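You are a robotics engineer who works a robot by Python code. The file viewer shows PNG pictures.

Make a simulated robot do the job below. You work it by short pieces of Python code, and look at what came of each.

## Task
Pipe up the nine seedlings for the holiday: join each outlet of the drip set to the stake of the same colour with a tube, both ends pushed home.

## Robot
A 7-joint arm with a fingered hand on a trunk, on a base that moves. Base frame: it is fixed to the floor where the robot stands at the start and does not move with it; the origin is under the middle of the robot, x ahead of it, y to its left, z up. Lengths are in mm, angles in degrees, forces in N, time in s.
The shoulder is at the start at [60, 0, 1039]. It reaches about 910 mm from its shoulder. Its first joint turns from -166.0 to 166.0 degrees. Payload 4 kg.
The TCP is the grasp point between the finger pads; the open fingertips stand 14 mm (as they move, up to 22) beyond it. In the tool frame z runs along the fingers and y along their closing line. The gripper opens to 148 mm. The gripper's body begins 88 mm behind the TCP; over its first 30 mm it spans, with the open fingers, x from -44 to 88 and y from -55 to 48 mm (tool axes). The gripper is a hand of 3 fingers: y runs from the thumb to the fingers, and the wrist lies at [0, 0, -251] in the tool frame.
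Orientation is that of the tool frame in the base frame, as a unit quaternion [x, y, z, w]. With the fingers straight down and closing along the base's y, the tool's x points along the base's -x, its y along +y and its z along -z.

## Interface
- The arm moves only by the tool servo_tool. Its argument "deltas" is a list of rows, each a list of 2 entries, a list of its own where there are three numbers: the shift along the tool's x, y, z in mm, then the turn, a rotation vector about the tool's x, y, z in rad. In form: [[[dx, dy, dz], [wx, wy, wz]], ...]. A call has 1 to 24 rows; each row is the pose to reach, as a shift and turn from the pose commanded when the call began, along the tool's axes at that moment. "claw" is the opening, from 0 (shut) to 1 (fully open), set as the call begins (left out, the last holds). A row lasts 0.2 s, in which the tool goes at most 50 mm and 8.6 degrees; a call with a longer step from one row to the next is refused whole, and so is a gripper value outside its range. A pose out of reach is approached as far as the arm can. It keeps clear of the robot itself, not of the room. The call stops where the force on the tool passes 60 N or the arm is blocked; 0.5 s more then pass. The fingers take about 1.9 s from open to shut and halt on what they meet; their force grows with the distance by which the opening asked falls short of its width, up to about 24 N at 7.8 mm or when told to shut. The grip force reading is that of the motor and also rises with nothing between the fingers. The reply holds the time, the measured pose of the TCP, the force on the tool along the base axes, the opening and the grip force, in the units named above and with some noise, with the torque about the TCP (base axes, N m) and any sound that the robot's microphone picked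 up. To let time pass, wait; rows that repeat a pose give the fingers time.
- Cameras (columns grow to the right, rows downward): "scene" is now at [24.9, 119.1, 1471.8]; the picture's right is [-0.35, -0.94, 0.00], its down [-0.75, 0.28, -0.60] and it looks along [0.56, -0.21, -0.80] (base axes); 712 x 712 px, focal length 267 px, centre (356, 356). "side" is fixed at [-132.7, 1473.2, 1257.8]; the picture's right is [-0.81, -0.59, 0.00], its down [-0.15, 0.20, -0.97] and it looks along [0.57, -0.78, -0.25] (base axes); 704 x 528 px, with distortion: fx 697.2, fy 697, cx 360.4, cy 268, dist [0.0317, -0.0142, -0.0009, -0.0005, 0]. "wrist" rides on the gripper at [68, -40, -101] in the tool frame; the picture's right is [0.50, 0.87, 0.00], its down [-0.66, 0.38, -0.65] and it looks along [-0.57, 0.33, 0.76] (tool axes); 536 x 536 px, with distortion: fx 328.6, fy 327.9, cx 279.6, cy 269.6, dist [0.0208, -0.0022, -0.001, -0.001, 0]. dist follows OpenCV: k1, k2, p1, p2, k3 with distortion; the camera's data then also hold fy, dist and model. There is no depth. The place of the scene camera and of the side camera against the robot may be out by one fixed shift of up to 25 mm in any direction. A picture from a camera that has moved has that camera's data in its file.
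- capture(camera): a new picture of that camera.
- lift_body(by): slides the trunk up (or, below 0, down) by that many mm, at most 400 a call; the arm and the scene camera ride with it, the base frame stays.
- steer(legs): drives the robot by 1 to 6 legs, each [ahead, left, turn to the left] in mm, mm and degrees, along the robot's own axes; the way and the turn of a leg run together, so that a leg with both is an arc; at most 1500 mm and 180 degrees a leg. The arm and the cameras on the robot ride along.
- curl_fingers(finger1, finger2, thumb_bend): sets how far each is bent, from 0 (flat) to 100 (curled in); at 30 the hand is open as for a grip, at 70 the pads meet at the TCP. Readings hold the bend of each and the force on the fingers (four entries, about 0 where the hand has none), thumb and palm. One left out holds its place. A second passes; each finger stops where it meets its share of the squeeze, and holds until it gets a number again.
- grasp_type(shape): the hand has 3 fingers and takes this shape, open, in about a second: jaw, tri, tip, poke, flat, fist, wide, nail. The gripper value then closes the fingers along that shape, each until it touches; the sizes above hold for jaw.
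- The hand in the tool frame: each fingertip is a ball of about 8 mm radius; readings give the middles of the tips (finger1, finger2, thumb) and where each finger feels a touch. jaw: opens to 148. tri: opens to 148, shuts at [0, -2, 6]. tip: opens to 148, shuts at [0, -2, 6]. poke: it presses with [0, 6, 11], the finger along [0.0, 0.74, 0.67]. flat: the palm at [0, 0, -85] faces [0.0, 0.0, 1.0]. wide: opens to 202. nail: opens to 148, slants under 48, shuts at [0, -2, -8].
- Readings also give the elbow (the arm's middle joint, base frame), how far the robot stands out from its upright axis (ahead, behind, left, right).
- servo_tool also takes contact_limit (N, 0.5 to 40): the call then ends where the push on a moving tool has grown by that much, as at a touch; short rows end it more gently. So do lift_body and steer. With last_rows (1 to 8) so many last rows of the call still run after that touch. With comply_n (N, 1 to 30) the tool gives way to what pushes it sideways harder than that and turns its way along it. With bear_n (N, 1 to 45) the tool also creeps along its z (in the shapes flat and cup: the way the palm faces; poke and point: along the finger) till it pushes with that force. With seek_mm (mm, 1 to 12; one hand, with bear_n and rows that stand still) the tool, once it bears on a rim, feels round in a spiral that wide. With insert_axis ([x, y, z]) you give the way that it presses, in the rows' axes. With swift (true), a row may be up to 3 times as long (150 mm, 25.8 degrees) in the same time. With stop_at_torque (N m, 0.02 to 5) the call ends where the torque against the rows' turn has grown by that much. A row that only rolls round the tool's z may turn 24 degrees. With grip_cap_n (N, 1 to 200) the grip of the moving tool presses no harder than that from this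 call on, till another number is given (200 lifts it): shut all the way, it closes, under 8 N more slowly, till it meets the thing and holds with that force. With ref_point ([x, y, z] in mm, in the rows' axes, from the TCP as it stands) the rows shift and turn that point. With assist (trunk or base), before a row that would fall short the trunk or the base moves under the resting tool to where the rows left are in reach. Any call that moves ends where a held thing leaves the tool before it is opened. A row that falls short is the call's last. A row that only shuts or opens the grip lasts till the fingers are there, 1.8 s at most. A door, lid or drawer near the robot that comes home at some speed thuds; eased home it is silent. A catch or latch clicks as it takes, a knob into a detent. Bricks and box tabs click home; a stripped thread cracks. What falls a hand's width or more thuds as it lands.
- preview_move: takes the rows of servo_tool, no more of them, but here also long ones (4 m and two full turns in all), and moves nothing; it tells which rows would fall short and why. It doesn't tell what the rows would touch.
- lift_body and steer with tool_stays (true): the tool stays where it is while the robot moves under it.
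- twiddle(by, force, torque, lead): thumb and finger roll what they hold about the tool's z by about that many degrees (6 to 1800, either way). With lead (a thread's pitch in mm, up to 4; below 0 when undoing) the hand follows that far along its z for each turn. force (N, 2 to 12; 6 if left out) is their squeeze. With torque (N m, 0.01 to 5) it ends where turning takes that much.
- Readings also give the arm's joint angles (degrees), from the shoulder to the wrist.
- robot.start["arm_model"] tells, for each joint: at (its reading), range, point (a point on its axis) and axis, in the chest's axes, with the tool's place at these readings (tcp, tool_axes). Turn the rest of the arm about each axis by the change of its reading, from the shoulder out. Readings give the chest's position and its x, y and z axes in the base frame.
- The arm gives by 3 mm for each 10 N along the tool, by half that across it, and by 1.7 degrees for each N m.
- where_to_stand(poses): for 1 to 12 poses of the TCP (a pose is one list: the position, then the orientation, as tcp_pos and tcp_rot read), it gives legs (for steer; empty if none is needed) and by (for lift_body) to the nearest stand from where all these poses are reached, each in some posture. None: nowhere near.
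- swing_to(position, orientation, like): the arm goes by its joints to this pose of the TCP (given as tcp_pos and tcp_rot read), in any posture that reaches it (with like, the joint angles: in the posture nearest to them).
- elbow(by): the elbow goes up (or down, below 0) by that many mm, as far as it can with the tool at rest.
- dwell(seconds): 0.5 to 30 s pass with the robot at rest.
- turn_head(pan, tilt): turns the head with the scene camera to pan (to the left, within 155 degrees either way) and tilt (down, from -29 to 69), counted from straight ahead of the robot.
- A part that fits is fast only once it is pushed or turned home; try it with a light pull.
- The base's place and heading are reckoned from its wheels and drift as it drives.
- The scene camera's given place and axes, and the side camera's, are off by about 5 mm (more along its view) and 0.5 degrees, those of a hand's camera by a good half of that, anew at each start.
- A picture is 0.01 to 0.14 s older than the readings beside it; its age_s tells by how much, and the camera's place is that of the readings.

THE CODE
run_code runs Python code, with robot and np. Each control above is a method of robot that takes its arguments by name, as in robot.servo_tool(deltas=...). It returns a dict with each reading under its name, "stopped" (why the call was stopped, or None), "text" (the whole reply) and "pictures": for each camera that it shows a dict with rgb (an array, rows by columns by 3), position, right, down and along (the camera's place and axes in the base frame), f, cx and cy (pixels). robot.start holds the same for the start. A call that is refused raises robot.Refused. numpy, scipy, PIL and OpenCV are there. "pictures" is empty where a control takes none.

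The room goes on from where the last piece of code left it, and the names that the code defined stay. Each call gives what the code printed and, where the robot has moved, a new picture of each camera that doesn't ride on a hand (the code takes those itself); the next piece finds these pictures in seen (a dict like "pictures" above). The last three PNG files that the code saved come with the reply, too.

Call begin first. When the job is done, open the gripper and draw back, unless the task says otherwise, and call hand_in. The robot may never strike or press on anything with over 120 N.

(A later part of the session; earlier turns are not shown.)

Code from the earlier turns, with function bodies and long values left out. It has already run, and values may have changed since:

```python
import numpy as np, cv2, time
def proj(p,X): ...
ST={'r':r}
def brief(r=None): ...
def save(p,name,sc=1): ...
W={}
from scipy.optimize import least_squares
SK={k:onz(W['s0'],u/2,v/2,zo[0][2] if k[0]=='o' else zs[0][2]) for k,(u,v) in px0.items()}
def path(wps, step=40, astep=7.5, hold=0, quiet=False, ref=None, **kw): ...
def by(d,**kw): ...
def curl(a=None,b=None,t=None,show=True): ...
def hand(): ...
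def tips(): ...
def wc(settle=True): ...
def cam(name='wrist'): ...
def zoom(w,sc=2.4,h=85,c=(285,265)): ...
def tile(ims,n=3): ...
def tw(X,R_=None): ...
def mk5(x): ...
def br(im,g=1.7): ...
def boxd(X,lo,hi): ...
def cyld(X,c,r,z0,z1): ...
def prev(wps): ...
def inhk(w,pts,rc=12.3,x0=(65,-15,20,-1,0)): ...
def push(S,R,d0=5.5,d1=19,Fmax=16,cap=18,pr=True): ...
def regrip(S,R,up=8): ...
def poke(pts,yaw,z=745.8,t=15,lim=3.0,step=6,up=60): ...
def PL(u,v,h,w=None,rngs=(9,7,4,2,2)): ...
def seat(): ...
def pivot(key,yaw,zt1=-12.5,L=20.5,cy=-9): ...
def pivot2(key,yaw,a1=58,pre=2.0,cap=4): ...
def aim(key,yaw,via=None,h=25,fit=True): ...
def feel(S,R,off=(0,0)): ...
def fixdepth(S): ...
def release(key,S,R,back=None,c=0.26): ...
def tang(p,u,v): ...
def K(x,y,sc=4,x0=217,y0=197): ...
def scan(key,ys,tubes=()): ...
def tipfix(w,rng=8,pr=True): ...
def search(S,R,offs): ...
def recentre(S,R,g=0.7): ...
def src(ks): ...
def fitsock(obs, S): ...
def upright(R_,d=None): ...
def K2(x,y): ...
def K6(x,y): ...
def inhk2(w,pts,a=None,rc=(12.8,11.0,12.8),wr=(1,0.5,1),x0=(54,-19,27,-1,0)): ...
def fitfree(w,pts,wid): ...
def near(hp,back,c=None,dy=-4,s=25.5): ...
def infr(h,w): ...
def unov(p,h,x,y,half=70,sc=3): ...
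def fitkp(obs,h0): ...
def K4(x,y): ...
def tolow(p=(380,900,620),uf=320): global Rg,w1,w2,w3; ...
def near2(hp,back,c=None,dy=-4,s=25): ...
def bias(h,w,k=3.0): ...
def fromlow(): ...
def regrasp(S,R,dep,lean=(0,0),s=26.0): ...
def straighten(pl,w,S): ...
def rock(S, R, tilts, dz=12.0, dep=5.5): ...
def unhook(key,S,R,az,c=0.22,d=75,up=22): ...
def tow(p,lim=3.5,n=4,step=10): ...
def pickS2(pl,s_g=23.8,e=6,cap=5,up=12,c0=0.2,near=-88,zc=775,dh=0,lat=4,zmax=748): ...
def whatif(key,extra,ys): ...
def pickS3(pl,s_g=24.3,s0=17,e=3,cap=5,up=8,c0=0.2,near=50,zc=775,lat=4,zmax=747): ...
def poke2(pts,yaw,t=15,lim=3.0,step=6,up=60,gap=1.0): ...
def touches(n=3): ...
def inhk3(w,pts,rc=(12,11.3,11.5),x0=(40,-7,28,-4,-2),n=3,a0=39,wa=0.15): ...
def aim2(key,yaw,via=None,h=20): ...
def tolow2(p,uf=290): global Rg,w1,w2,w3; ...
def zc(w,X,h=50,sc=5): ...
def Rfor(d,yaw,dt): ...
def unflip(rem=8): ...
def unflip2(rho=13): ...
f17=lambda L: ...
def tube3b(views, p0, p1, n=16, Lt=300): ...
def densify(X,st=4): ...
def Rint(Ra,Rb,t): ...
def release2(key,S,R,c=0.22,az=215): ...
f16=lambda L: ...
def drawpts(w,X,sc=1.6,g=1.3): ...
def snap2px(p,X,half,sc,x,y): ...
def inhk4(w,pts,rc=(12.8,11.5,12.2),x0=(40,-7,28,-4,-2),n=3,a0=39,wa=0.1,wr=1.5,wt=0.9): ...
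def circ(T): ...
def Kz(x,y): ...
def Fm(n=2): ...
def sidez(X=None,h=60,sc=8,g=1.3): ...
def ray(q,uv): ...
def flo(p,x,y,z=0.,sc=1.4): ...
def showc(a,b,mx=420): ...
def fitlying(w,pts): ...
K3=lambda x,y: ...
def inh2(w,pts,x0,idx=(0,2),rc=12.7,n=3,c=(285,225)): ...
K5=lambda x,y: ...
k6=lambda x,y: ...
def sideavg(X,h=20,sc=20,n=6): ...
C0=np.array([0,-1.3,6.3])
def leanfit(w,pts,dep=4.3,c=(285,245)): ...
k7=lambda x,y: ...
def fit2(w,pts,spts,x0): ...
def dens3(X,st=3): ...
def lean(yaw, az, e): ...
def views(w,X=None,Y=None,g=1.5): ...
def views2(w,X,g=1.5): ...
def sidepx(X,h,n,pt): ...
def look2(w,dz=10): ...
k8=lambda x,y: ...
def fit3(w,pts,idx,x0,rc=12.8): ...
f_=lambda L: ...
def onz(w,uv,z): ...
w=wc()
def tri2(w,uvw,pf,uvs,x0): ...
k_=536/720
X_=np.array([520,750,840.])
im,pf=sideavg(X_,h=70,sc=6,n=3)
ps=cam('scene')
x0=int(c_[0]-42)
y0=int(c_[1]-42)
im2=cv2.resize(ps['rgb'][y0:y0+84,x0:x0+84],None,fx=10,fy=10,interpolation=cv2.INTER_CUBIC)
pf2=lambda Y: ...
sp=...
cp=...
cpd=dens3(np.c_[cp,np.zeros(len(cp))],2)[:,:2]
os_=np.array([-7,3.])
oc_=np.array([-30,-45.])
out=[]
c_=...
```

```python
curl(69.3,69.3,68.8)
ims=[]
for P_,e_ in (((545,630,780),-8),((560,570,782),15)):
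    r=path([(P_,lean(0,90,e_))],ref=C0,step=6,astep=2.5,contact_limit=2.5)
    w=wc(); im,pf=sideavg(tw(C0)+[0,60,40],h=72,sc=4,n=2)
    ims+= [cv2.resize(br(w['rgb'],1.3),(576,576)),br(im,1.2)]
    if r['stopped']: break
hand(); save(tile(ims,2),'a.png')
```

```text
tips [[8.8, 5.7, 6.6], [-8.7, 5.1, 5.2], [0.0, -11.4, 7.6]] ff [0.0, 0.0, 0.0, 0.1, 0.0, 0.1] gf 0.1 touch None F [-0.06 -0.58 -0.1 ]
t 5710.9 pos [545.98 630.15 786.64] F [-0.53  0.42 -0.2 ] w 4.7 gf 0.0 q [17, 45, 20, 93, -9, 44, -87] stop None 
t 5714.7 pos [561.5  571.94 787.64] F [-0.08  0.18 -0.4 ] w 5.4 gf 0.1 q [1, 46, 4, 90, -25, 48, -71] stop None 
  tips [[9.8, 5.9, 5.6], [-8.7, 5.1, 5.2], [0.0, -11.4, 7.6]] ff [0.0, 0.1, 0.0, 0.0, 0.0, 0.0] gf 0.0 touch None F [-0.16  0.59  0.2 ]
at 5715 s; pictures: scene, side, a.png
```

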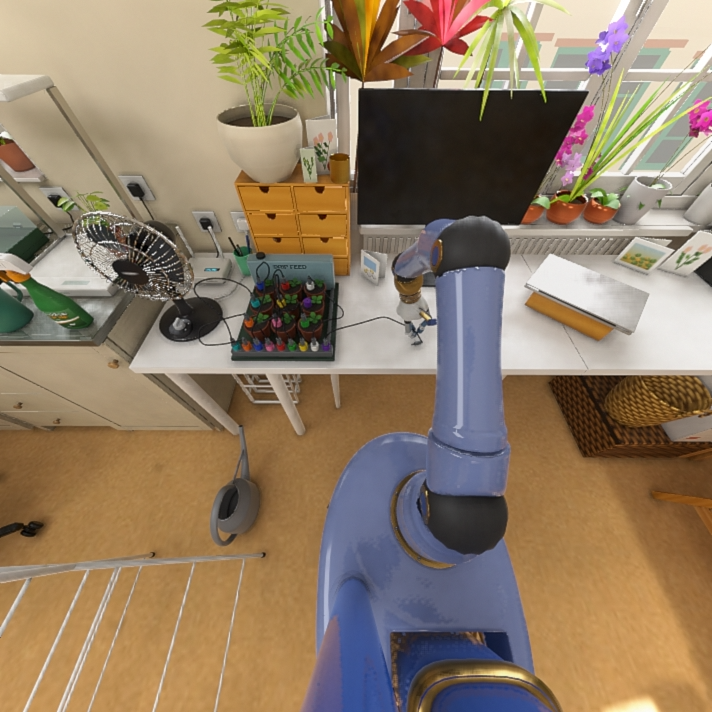

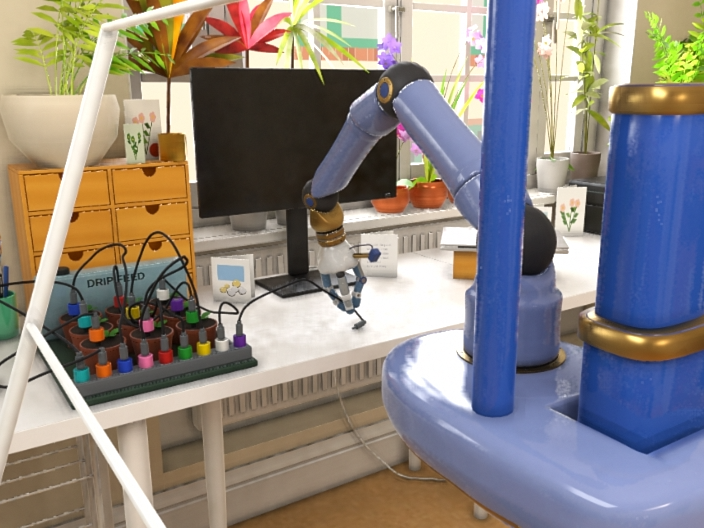

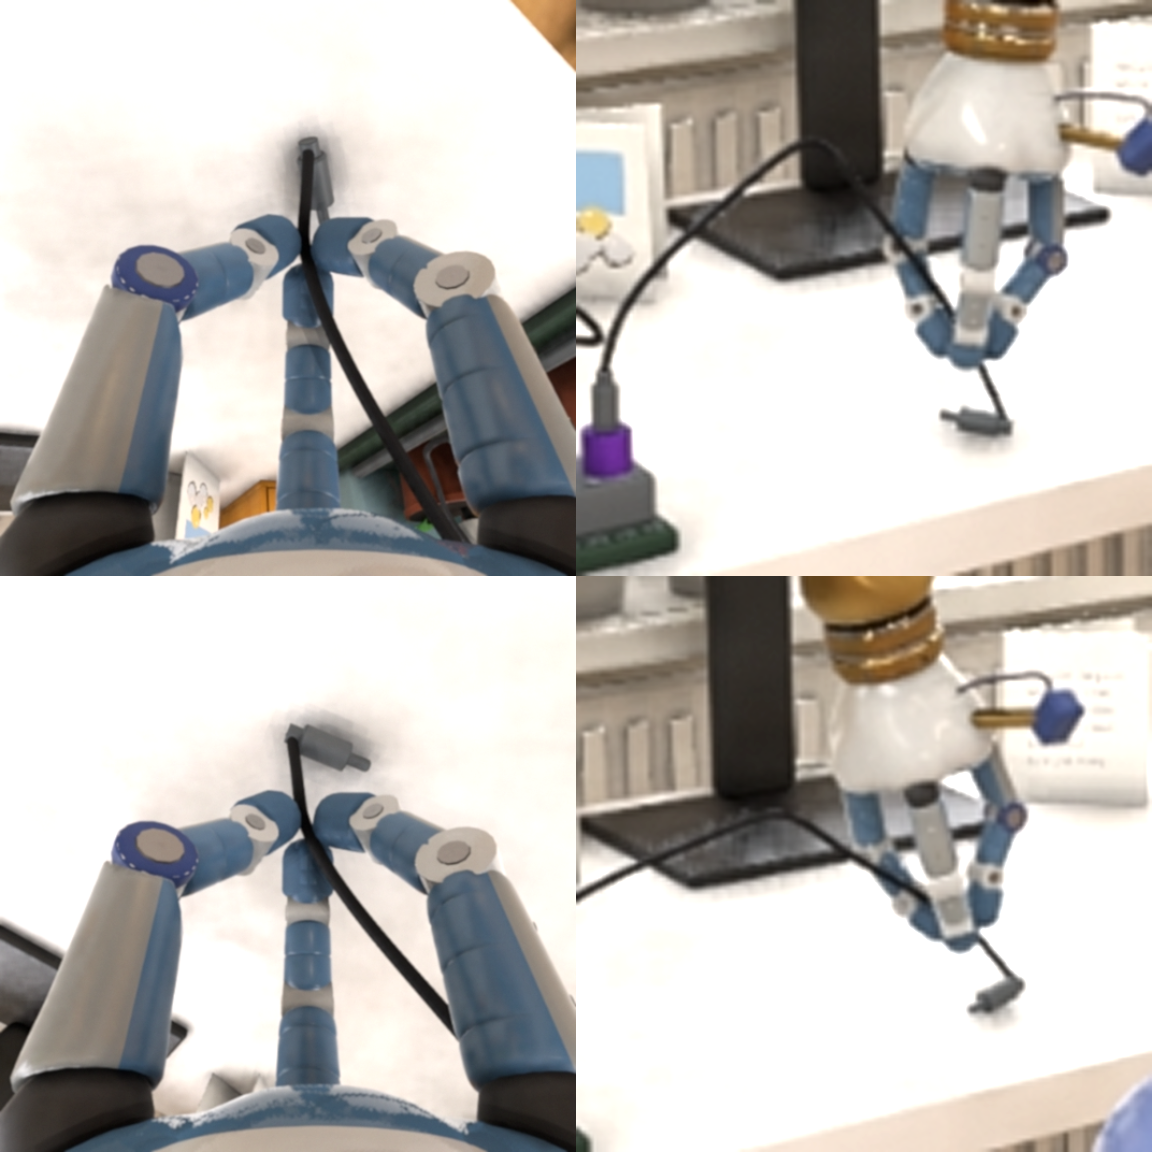

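```python
ims=[]
for P_,e_ in (((565,545,784),30),((568,528,786),40)):
    r=path([(P_,lean(0,90,e_))],ref=C0,step=3,astep=2.5,contact_limit=2.0)
    print('F',Fm(2))
    w=wc(); im,pf=sideavg(tw(C0)+[0,100,20],h=72,sc=4,n=2)
    ims+= [cv2.resize(br(w['rgb'],1.3),(576,576)),br(im,1.2)]
    if r['stopped']: break
hand(); save(tile(ims,2),'a.png')
```

```text
t 5717.6 pos [564.99 551.5  789.04] F [-0.48  0.33 -0.1 ] w 5.4 gf 0.2 q [-9, 49, -4, 88, -35, 52, -60] stop None 
F [-0.63 -0.18  0.15]
t 5724.3 pos [566.52 533.11 789.04] F [-0.54  1.4   0.6 ] w 4.9 gf 0.1 q [-15, 53, -9, 86, -40, 55, -55] stop None 
F [-0.23  2.27 -0.1 ]
  tips [[9.8, 5.9, 5.6], [-8.1, 4.7, 6.4], [0.6, -12.4, 6.1]] ff [0.0, 0.0, 0.0, 0.0, 0.0, 0.0] gf 0.1 touch None F [-0.67  1.67 -0.1 ]
at 5726 s; pictures: scene, side, a.png
```

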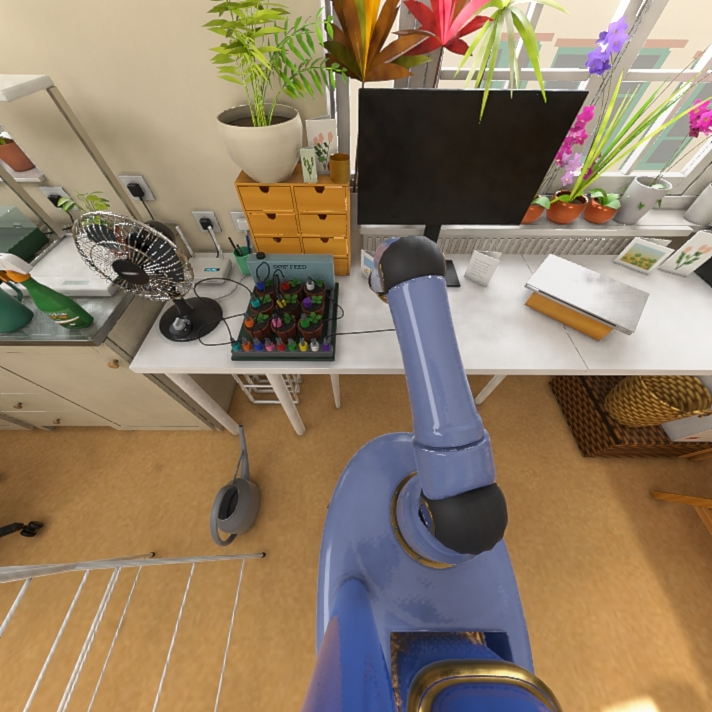

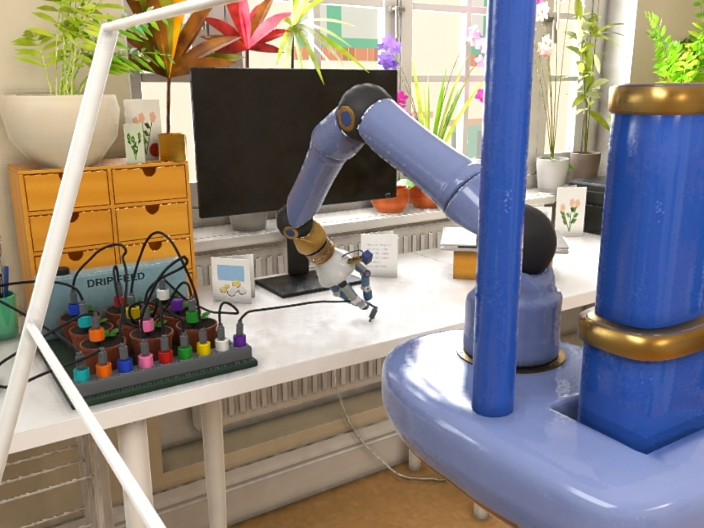

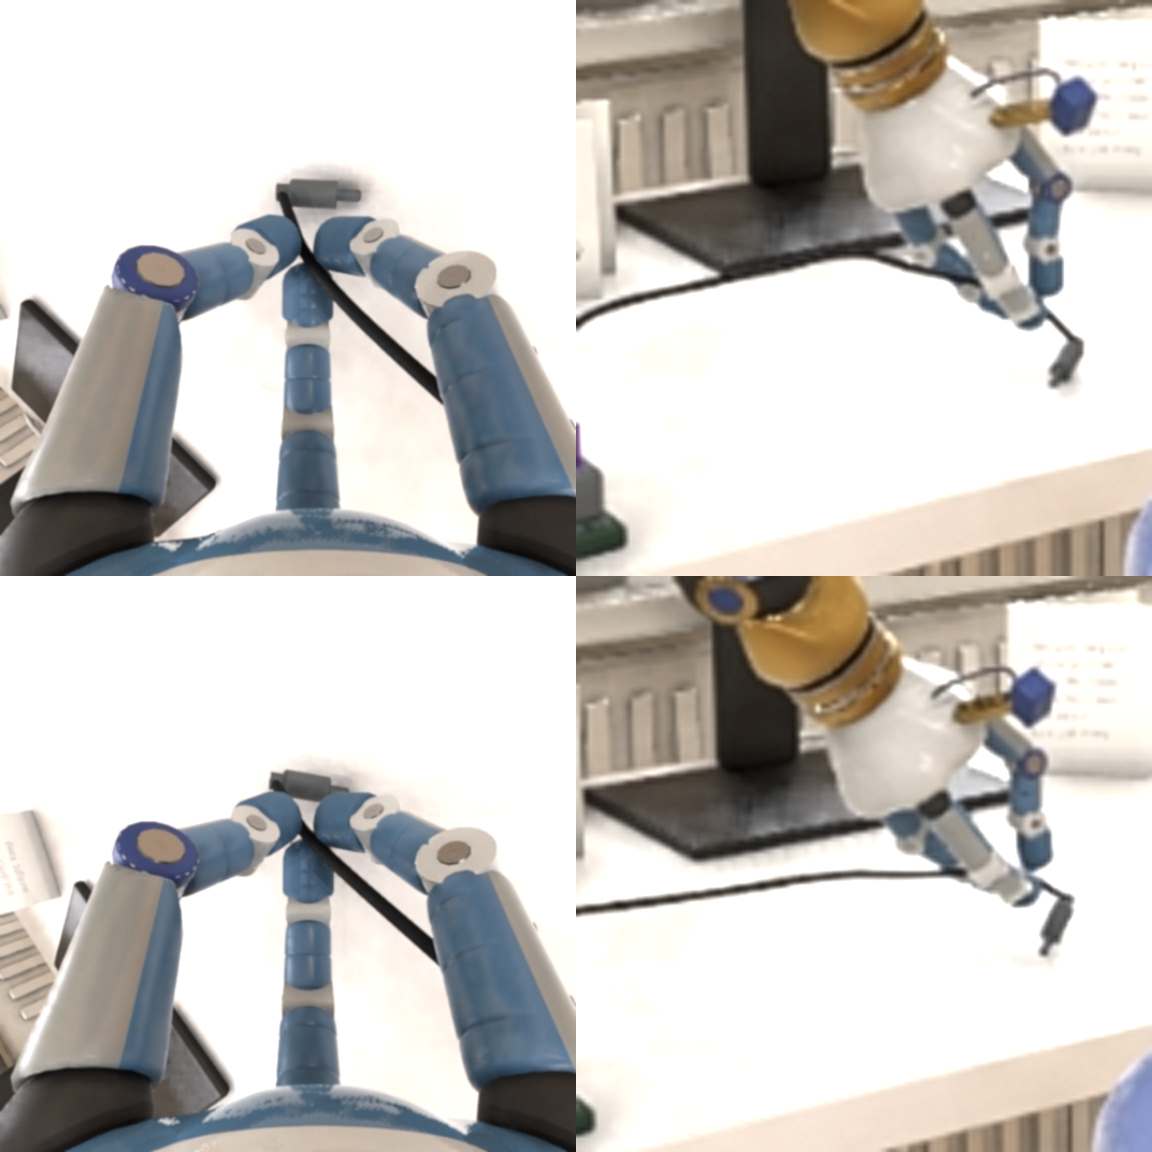

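```python
curl(69.6,69.6,66.5)
ims=[]
for P_,e_ in (((568,526,792),50),((569,518,794),52)):
    r=path([(P_,lean(0,90,e_))],ref=C0,step=1.5,astep=2,contact_limit=1.5)
    print('F',Fm(2))
    w=wc(); im,pf=sideavg(tw(C0),h=30,sc=9.6,n=2)
    ims+= [br(zoom(w,4,72,(290,225)),1.3),br(im,1.2)]
    if r['stopped']: break
hand(); save(tile(ims,2),'a.png')
```

```text
tips [[8.5, 5.3, 5.8], [-8.1, 4.7, 6.4], [-1.1, -15.4, 6.4]] ff [0.1, 0.1, 0.1, 0.1, 0.1, 0.0] gf 0.1 touch None F [-0.51  1.09  0.3 ]
t 5728.5 pos [567.38 531.97 795.44] F [-0.17  0.36 -0.1 ] w 7.9 gf 0.0 q [-20, 57, -14, 84, -44, 61, -49] stop None 
F [-0.09  0.79 -0.4 ]
t 5731.9 pos [569.84 525.06 797.04] F [ 0.41  0.3  -0.5 ] w 7.9 gf 0.1 q [-20, 58, -14, 83, -45, 61, -48] stop None 
F [ 0.3   0.42 -0.2 ]
  tips [[8.5, 5.3, 5.8], [-8.1, 4.7, 6.4], [-1.1, -15.4, 6.4]] ff [0.1, 0.0, 0.0, 0.1, 0.0, 0.0] gf 0.1 touch None F [0.01 0.22 0.2 ]
at 5734 s; pictures: scene, side, a.png
```

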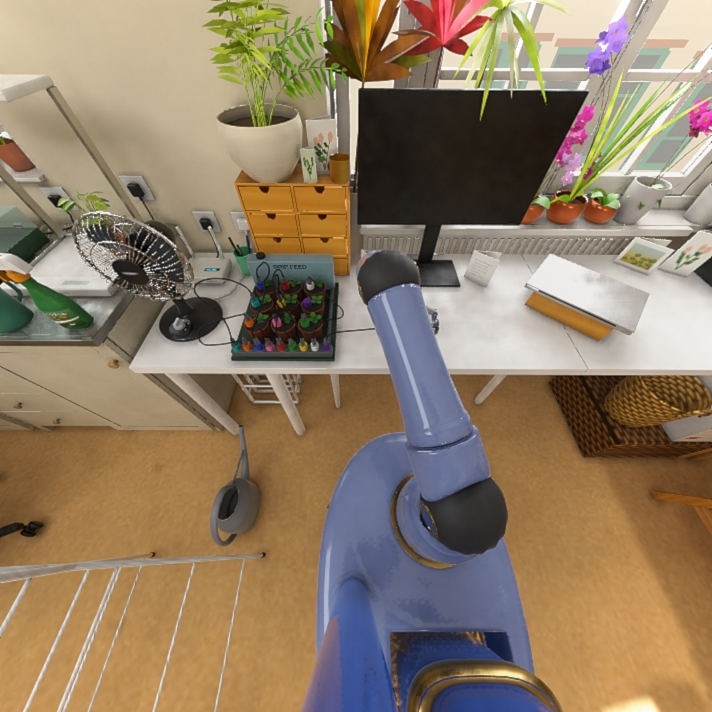

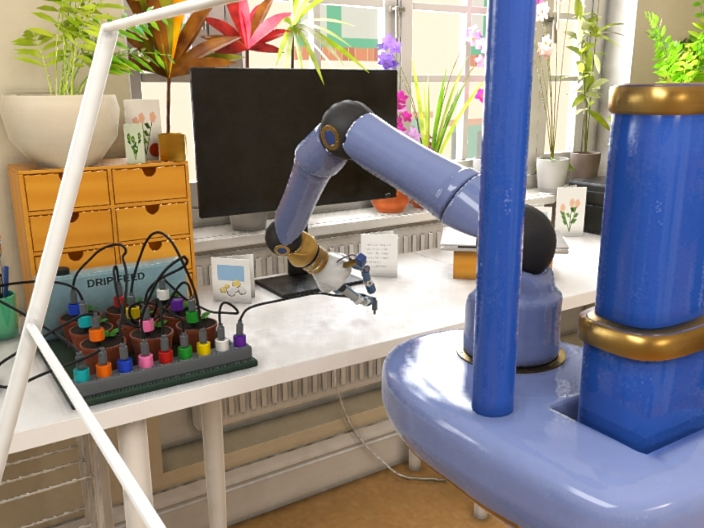

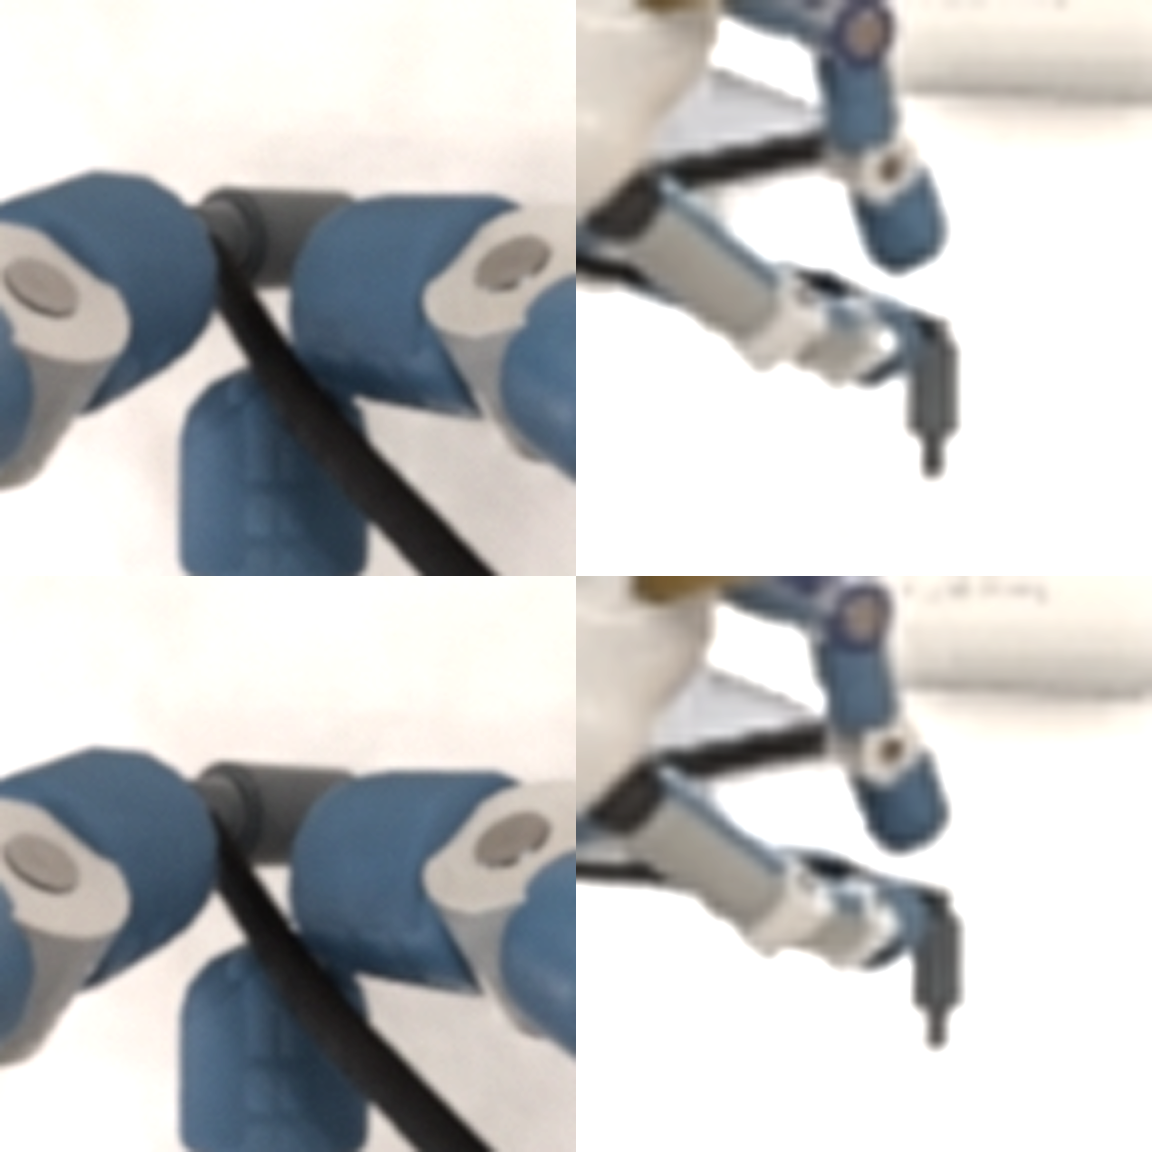

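```python
curl(69.6,69.6,67.5)
ims=[]
for P_,e_ in (((569,516,800),28),((569,517,806),8)):
    r=path([(P_,lean(0,90,e_))],ref=C0,step=1.5,astep=2,contact_limit=1.8)
    print('F',Fm(2))
    w=wc(); im,pf=sideavg(tw(C0),h=30,sc=9.6,n=2)
    ims+= [br(zoom(w,4,72,(290,225)),1.3),br(im,1.2)]
    if r['stopped']: break
hand(); save(tile(ims,2),'a.png')
```

```text
tips [[8.5, 5.3, 5.8], [-8.1, 4.7, 6.4], [0.0, -13.7, 5.5]] ff [0.0, 0.0, 0.0, 0.0, 0.0, 0.0] gf 0.1 touch None F [-0.13  0.27 -0.1 ]
t 5737.5 pos [568.55 520.04 803.94] F [-0.22  0.01 -0.1 ] w 6.0 gf 0.0 q [-5, 47, -3, 87, -34, 51, -66] stop None 
F [-0.05  0.69  0.25]
t 5741.8 pos [569.41 517.24 811.44] F [-0.69  1.   -0.5 ] w 6.5 gf 0.1 q [13, 45, 9, 86, -19, 50, -85] stop None 
F [-0.44  0.35  0.1 ]
  tips [[9.0, 6.3, 5.8], [-8.1, 4.7, 6.4], [0.0, -13.7, 5.5]] ff [0.0, 0.0, 0.1, 0.0, 0.0, 0.0] gf 0.0 touch None F [-0.39  0.59 -1.1 ]
at 5744 s; pictures: scene, side, a.png
```

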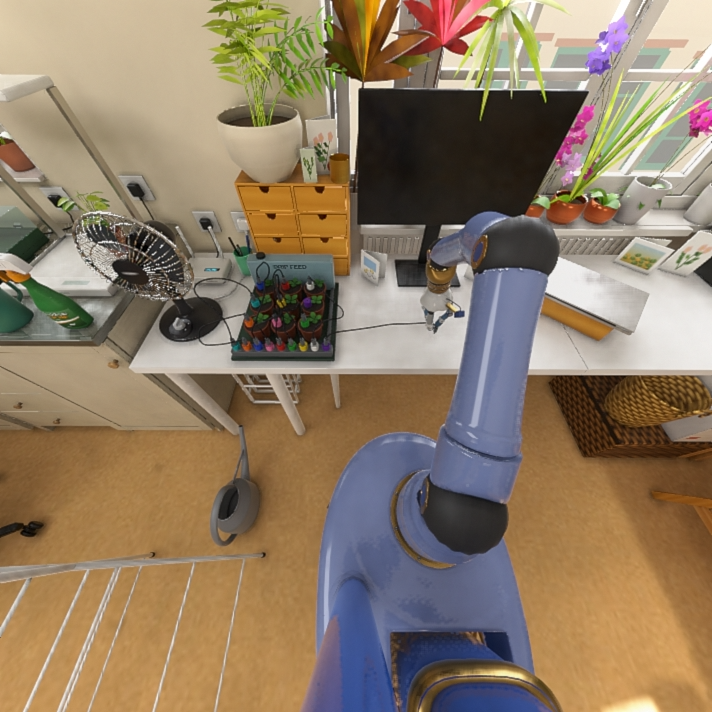

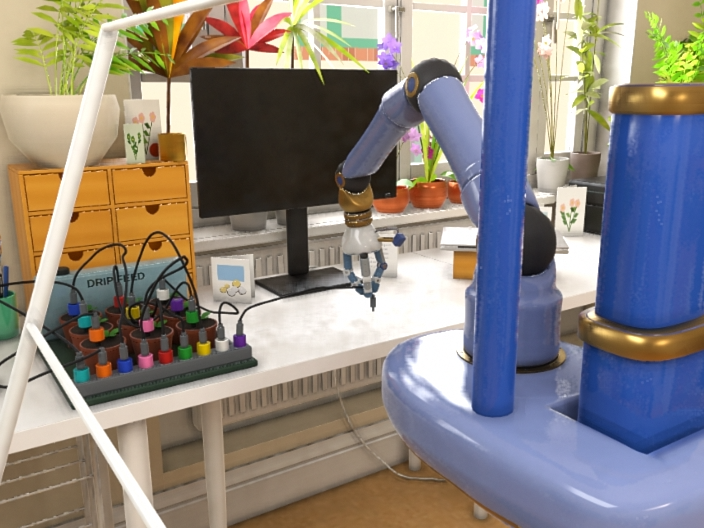

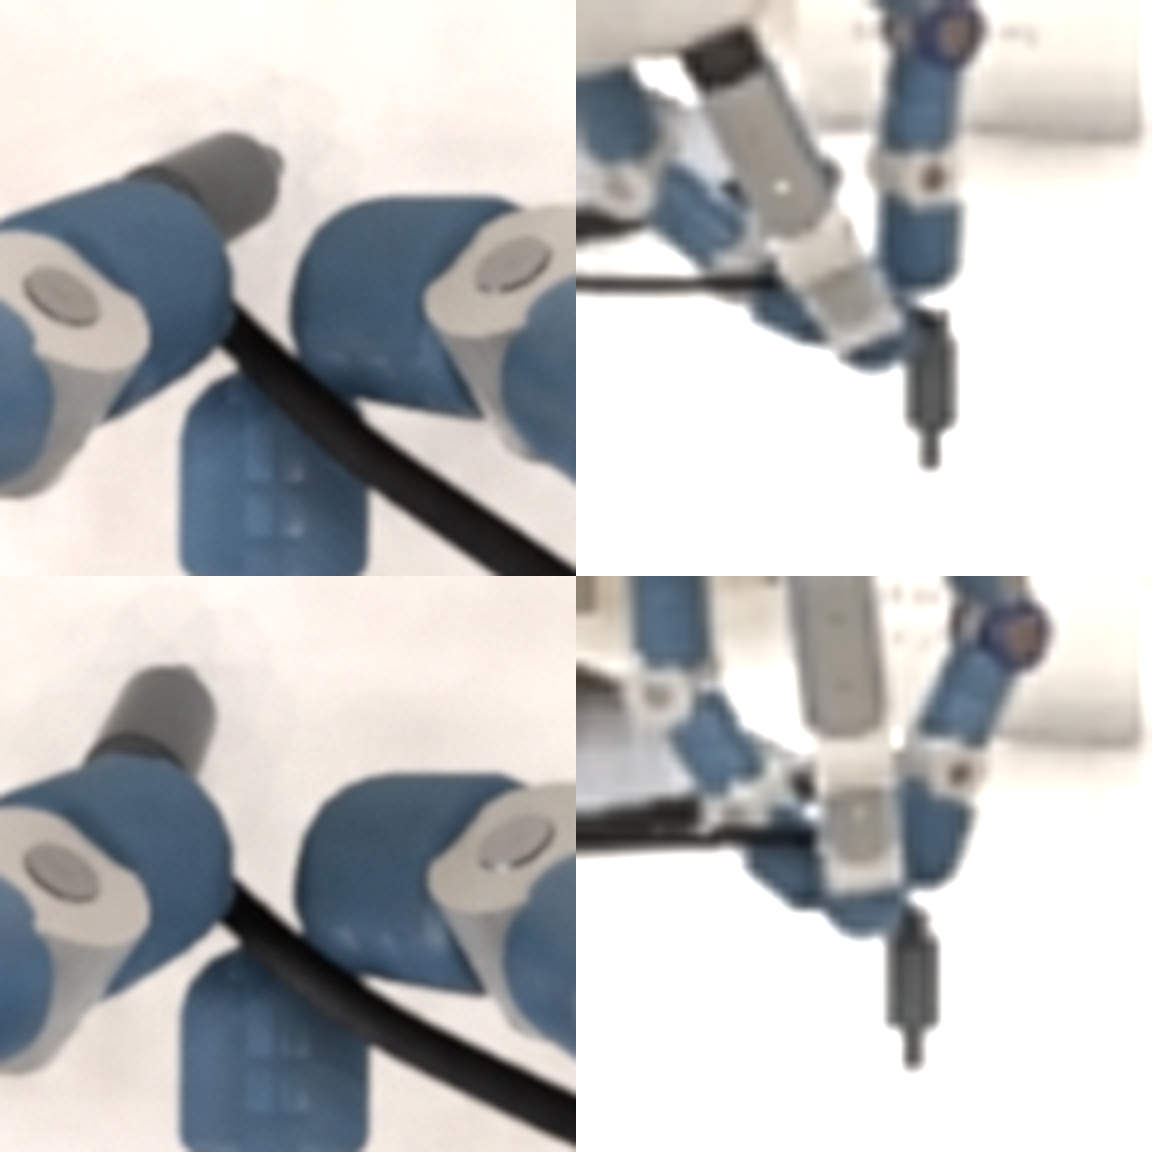

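```python
ims=[]
def lk():
    w=wc(); im,pf=sideavg(tw(C0),h=26,sc=9,n=2); return [br(zoom(w,3.25,72,(290,225)),1.3),br(im,1.2)]
r=path([((570,511,812),lean(0,90,6))],ref=C0,step=1.5,astep=2,contact_limit=1.5); print('F',Fm(2)); ims+=lk()
curl(None,None,65); print('F',Fm(2)); ims+=lk()
save(tile(ims,4),'a.png')
```

```text
t 5745.1 pos [570.24 514.76 818.44] F [-0.92  0.78  0.5 ] w 7.3 gf 0.1 q [15, 45, 10, 84, -17, 52, -88] stop None 
F [-0.13  0.99 -0.1 ]
  tips [[8.3, 5.5, 5.9], [-8.1, 4.7, 6.4], [-0.4, -16.7, 6.0]] ff [0.0, 0.1, 0.0, 0.1, 0.0, 0.1] gf 0.2 touch None F [ 0.11  0.94 -0.3 ]
F [-0.66  1.4   0.  ]
at 5749 s; pictures: scene, side, a.png
```

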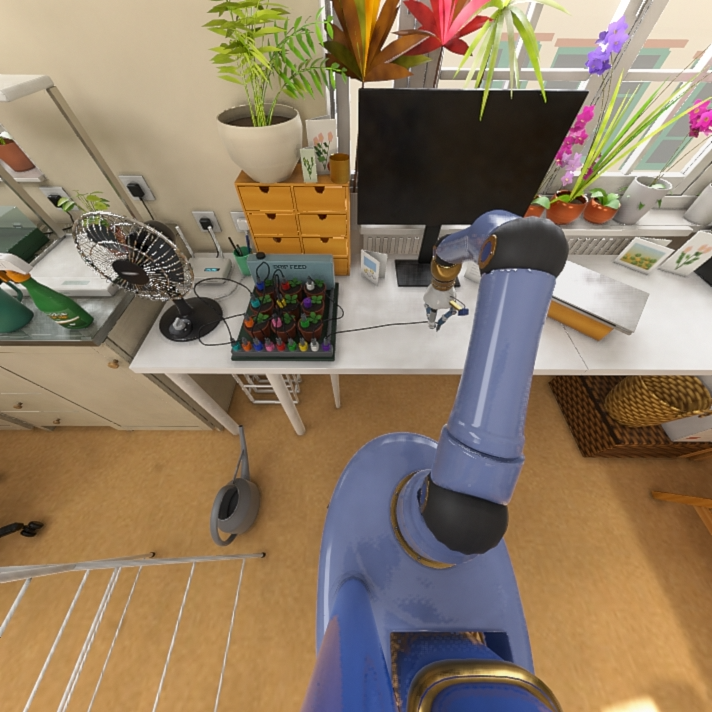

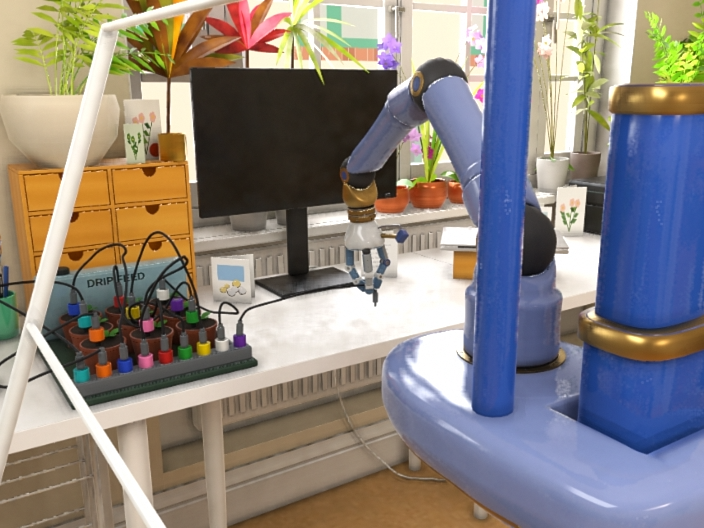

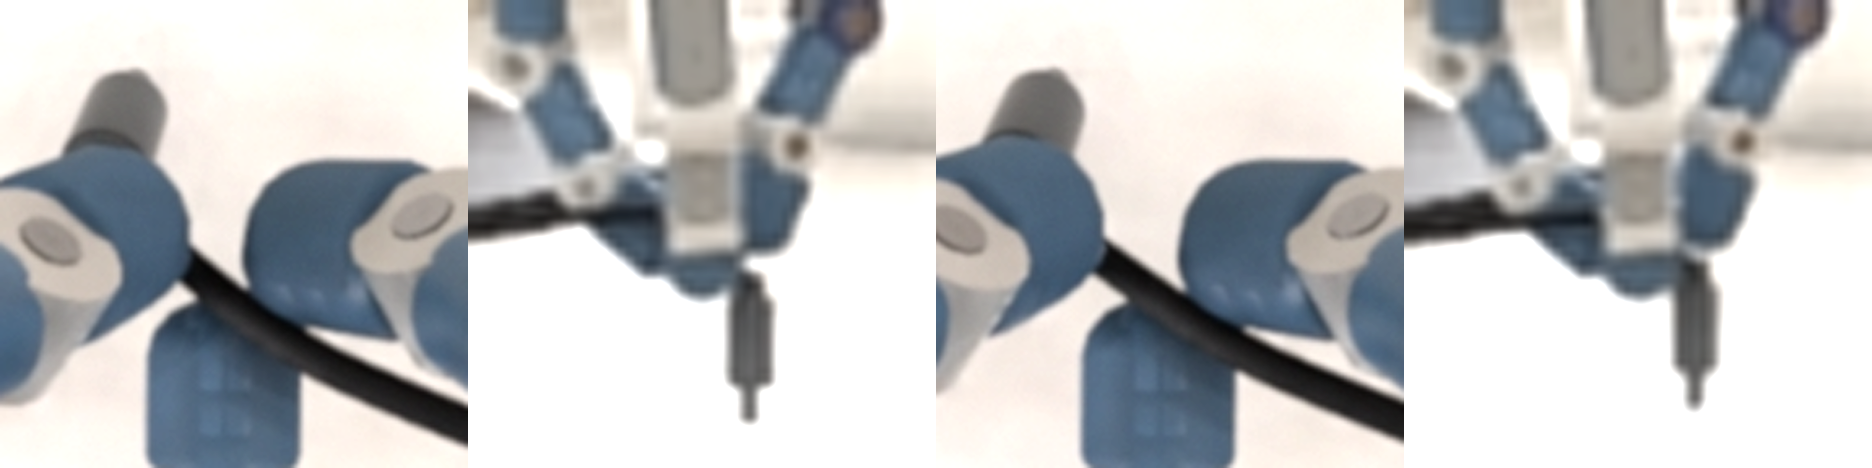

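```python
ims=[]
curl(None,None,62); print('F',Fm(2)); ims+=lk()
curl(None,None,59.5); print('F',Fm(2)); ims+=lk()
save(tile(ims,4),'a.png')
```

```text
tips [[8.3, 5.5, 5.9], [-8.1, 4.7, 6.4], [0.6, -23.5, 5.8]] ff [0.0, 0.1, 0.1, 0.0, 0.0, 0.0] gf 0.1 touch None F [-0.5   1.53 -0.4 ]
F [-0.7   0.56  0.1 ]
  tips [[9.5, 5.9, 5.5], [-8.1, 4.7, 6.4], [-0.2, -28.9, 5.0]] ff [0.1, 0.1, 0.1, 0.0, 0.1, 0.0] gf 0.1 touch None F [-1.    0.97  0.4 ]
F [ 0.18 -0.03 -0.25]
at 5754 s; pictures: scene, side, a.png
```

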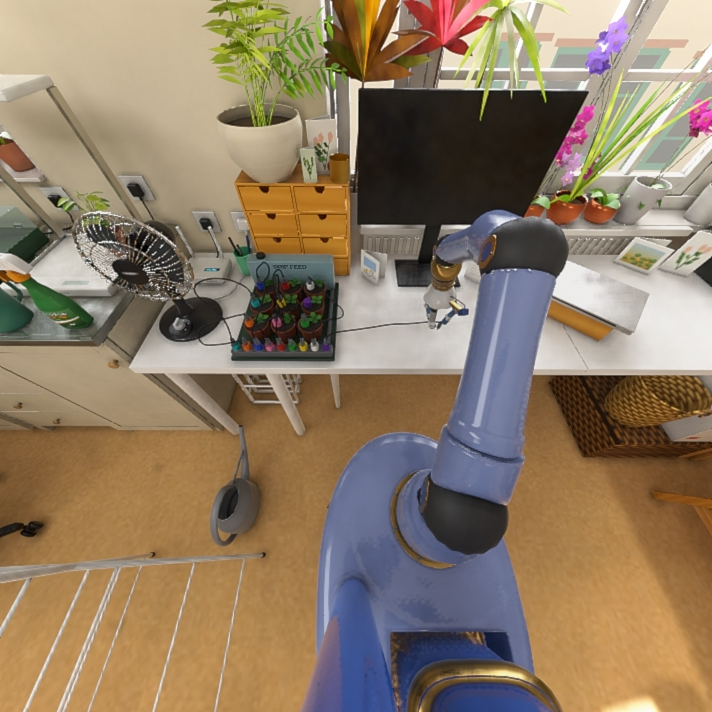

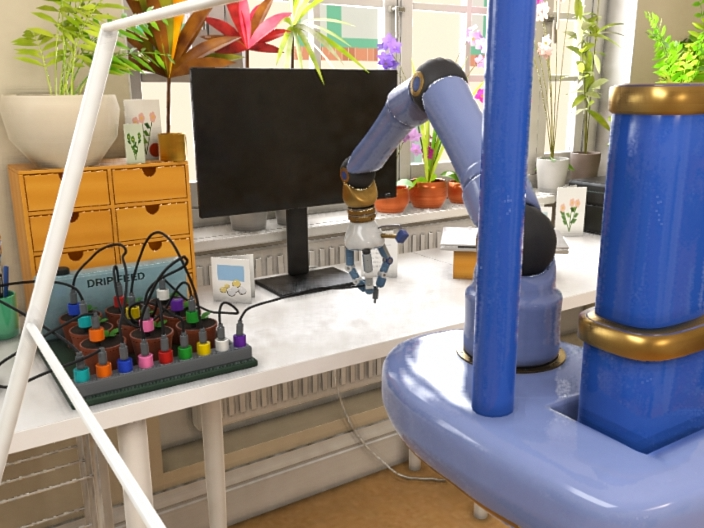

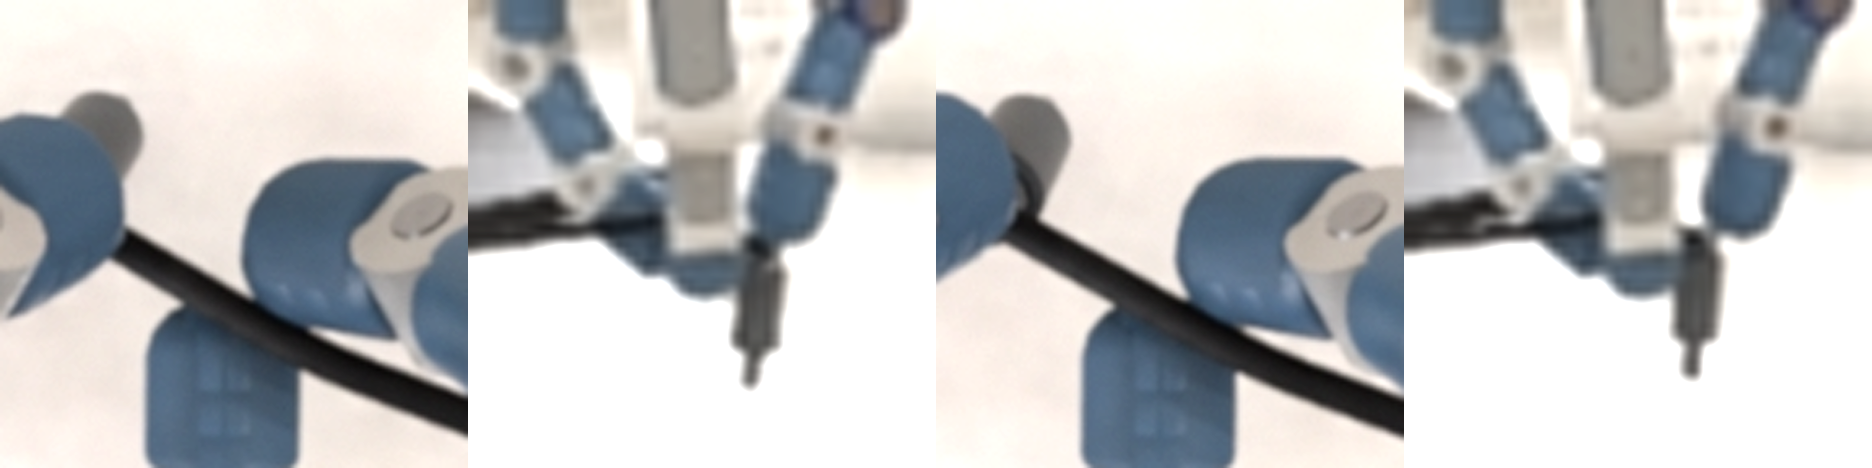

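```python
ims=[]
for i in range(2):
    r=by([0.8,-4,0],step=1.0,contact_limit=1.5,quiet=True); print('F',Fm(2),tw(C0)); ims+=lk()
save(tile(ims,4),'a.png')
```

```text
F [ 0.04  0.74 -0.4 ] [571.59 507.56 811.32]
F [0.08 0.42 0.  ] [572.6  503.51 812.62]
at 5760 s; pictures: scene, side, a.png
```

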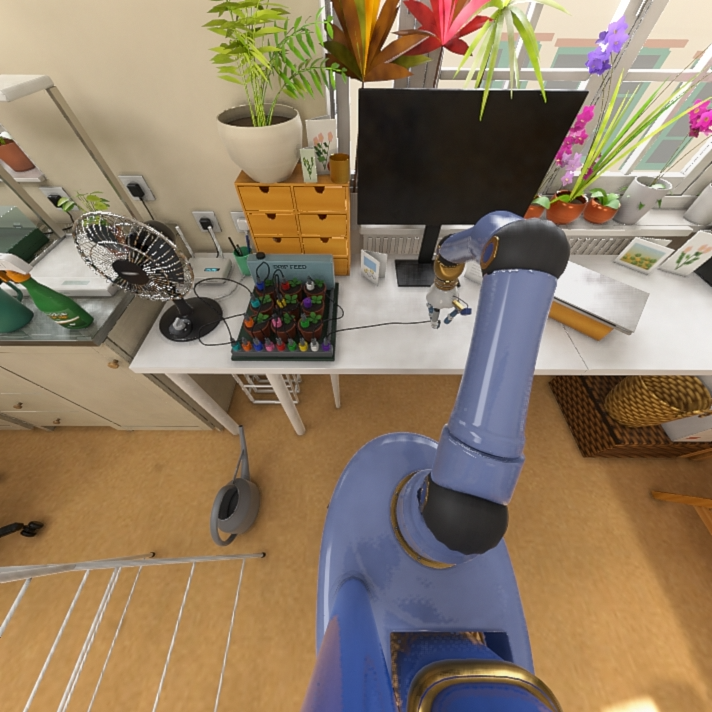

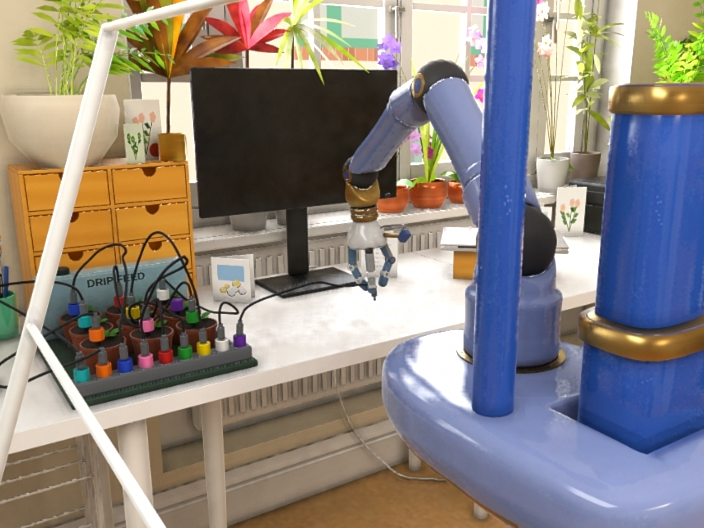

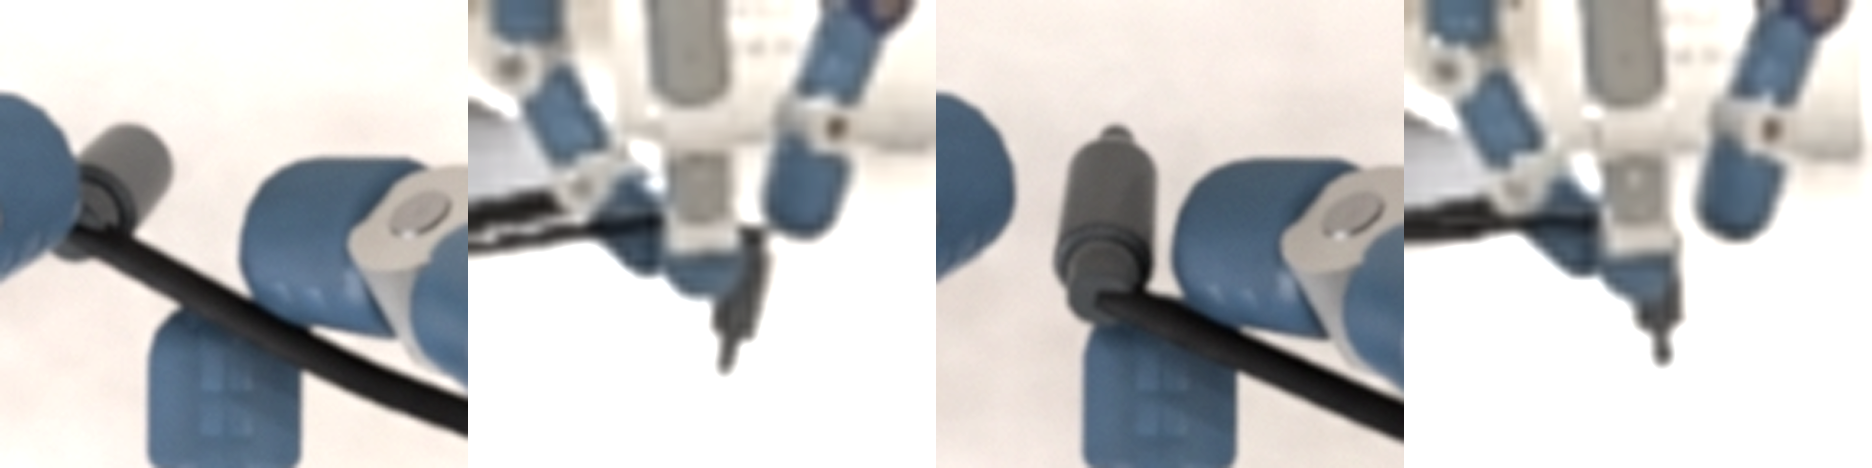

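```python
ims=[]
curl(None,None,61.5,show=False)
r=path([(None,lean(0,90,1))],ref=C0,step=1,astep=1.5,quiet=True); ims+=lk()
curl(None,None,63.5); curl(None,None,65.5); ims+=lk()
save(tile(ims,4),'a.png'); brief()
```

```text
tips [[9.3, 4.9, 6.2], [-8.1, 4.7, 6.4], [0.2, -20.5, 5.6]] ff [0.0, 0.1, 0.1, 0.0, 0.0, 0.1] gf 0.3 touch None F [-0.12  0.72 -0.1 ]
  tips [[9.3, 4.9, 6.2], [-8.5, 3.8, 6.7], [-0.1, -17.4, 5.0]] ff [0.1, 1.8, 0.1, 0.1, 2.0, 0.0] gf 1.8 touch [None, [-5.6, -1.5, 7.5], [-0.9, -10.2, 6.0]] F [0.1  0.27 0.2 ]
t 5765.3 pos [571.86 504.7  819.34] F [ 0.67 -0.02  0.3 ] w 9.4 gf 2.1 q [20, 46, 14, 82, -13, 54, -93] stop None
at 5765 s; pictures: scene, side, a.png
```

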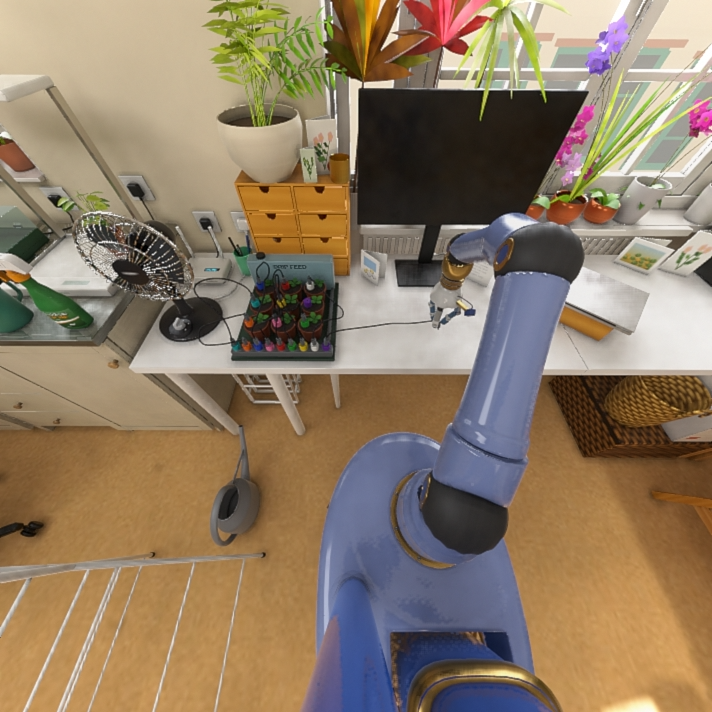

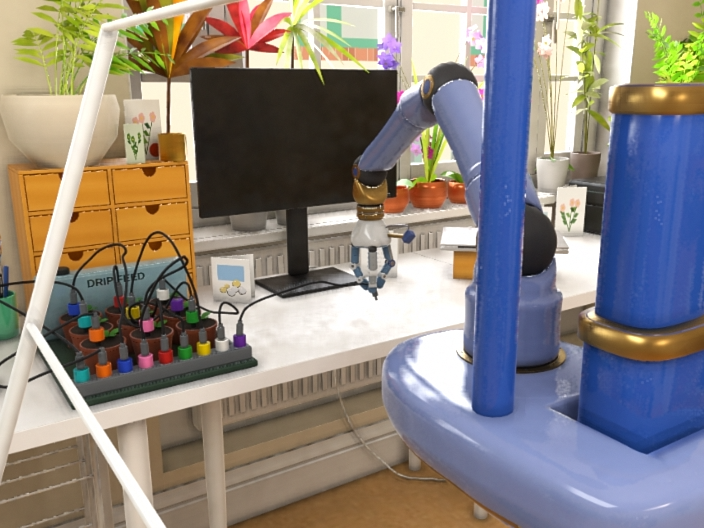

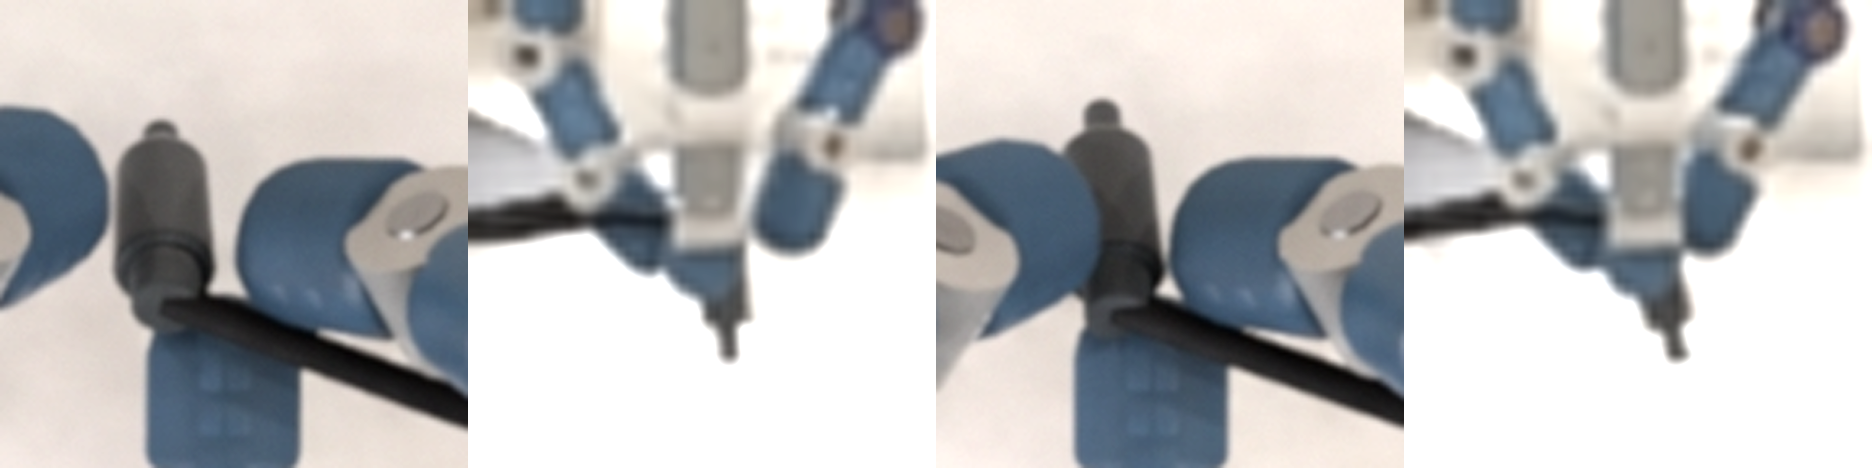

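```python
w=wc(); W['h']=w; im,pf=sideavg(tw(C0)-[0,0,8],h=18,sc=20,n=6); hand()
for T in tips(): cv2.circle(im,tuple(pf(tw(T)).astype(int)),4,(255,0,0),-1)
save(tile([br(zoom(w,6,56,(280,225)),1.7),br(im,1.3)],2),'a.png')
```

```text
tips [[9.3, 4.9, 6.2], [-8.5, 3.8, 6.7], [-0.1, -17.4, 5.0]] ff [0.1, 1.7, 0.0, 0.1, 2.2, 0.0] gf 1.7 touch [None, [-5.0, -0.8, 8.5], [-1.4, -11.7, 6.9]] F [-0.29  0.86 -0.2 ]
at 5766 s; pictures: scene, side, a.png
```

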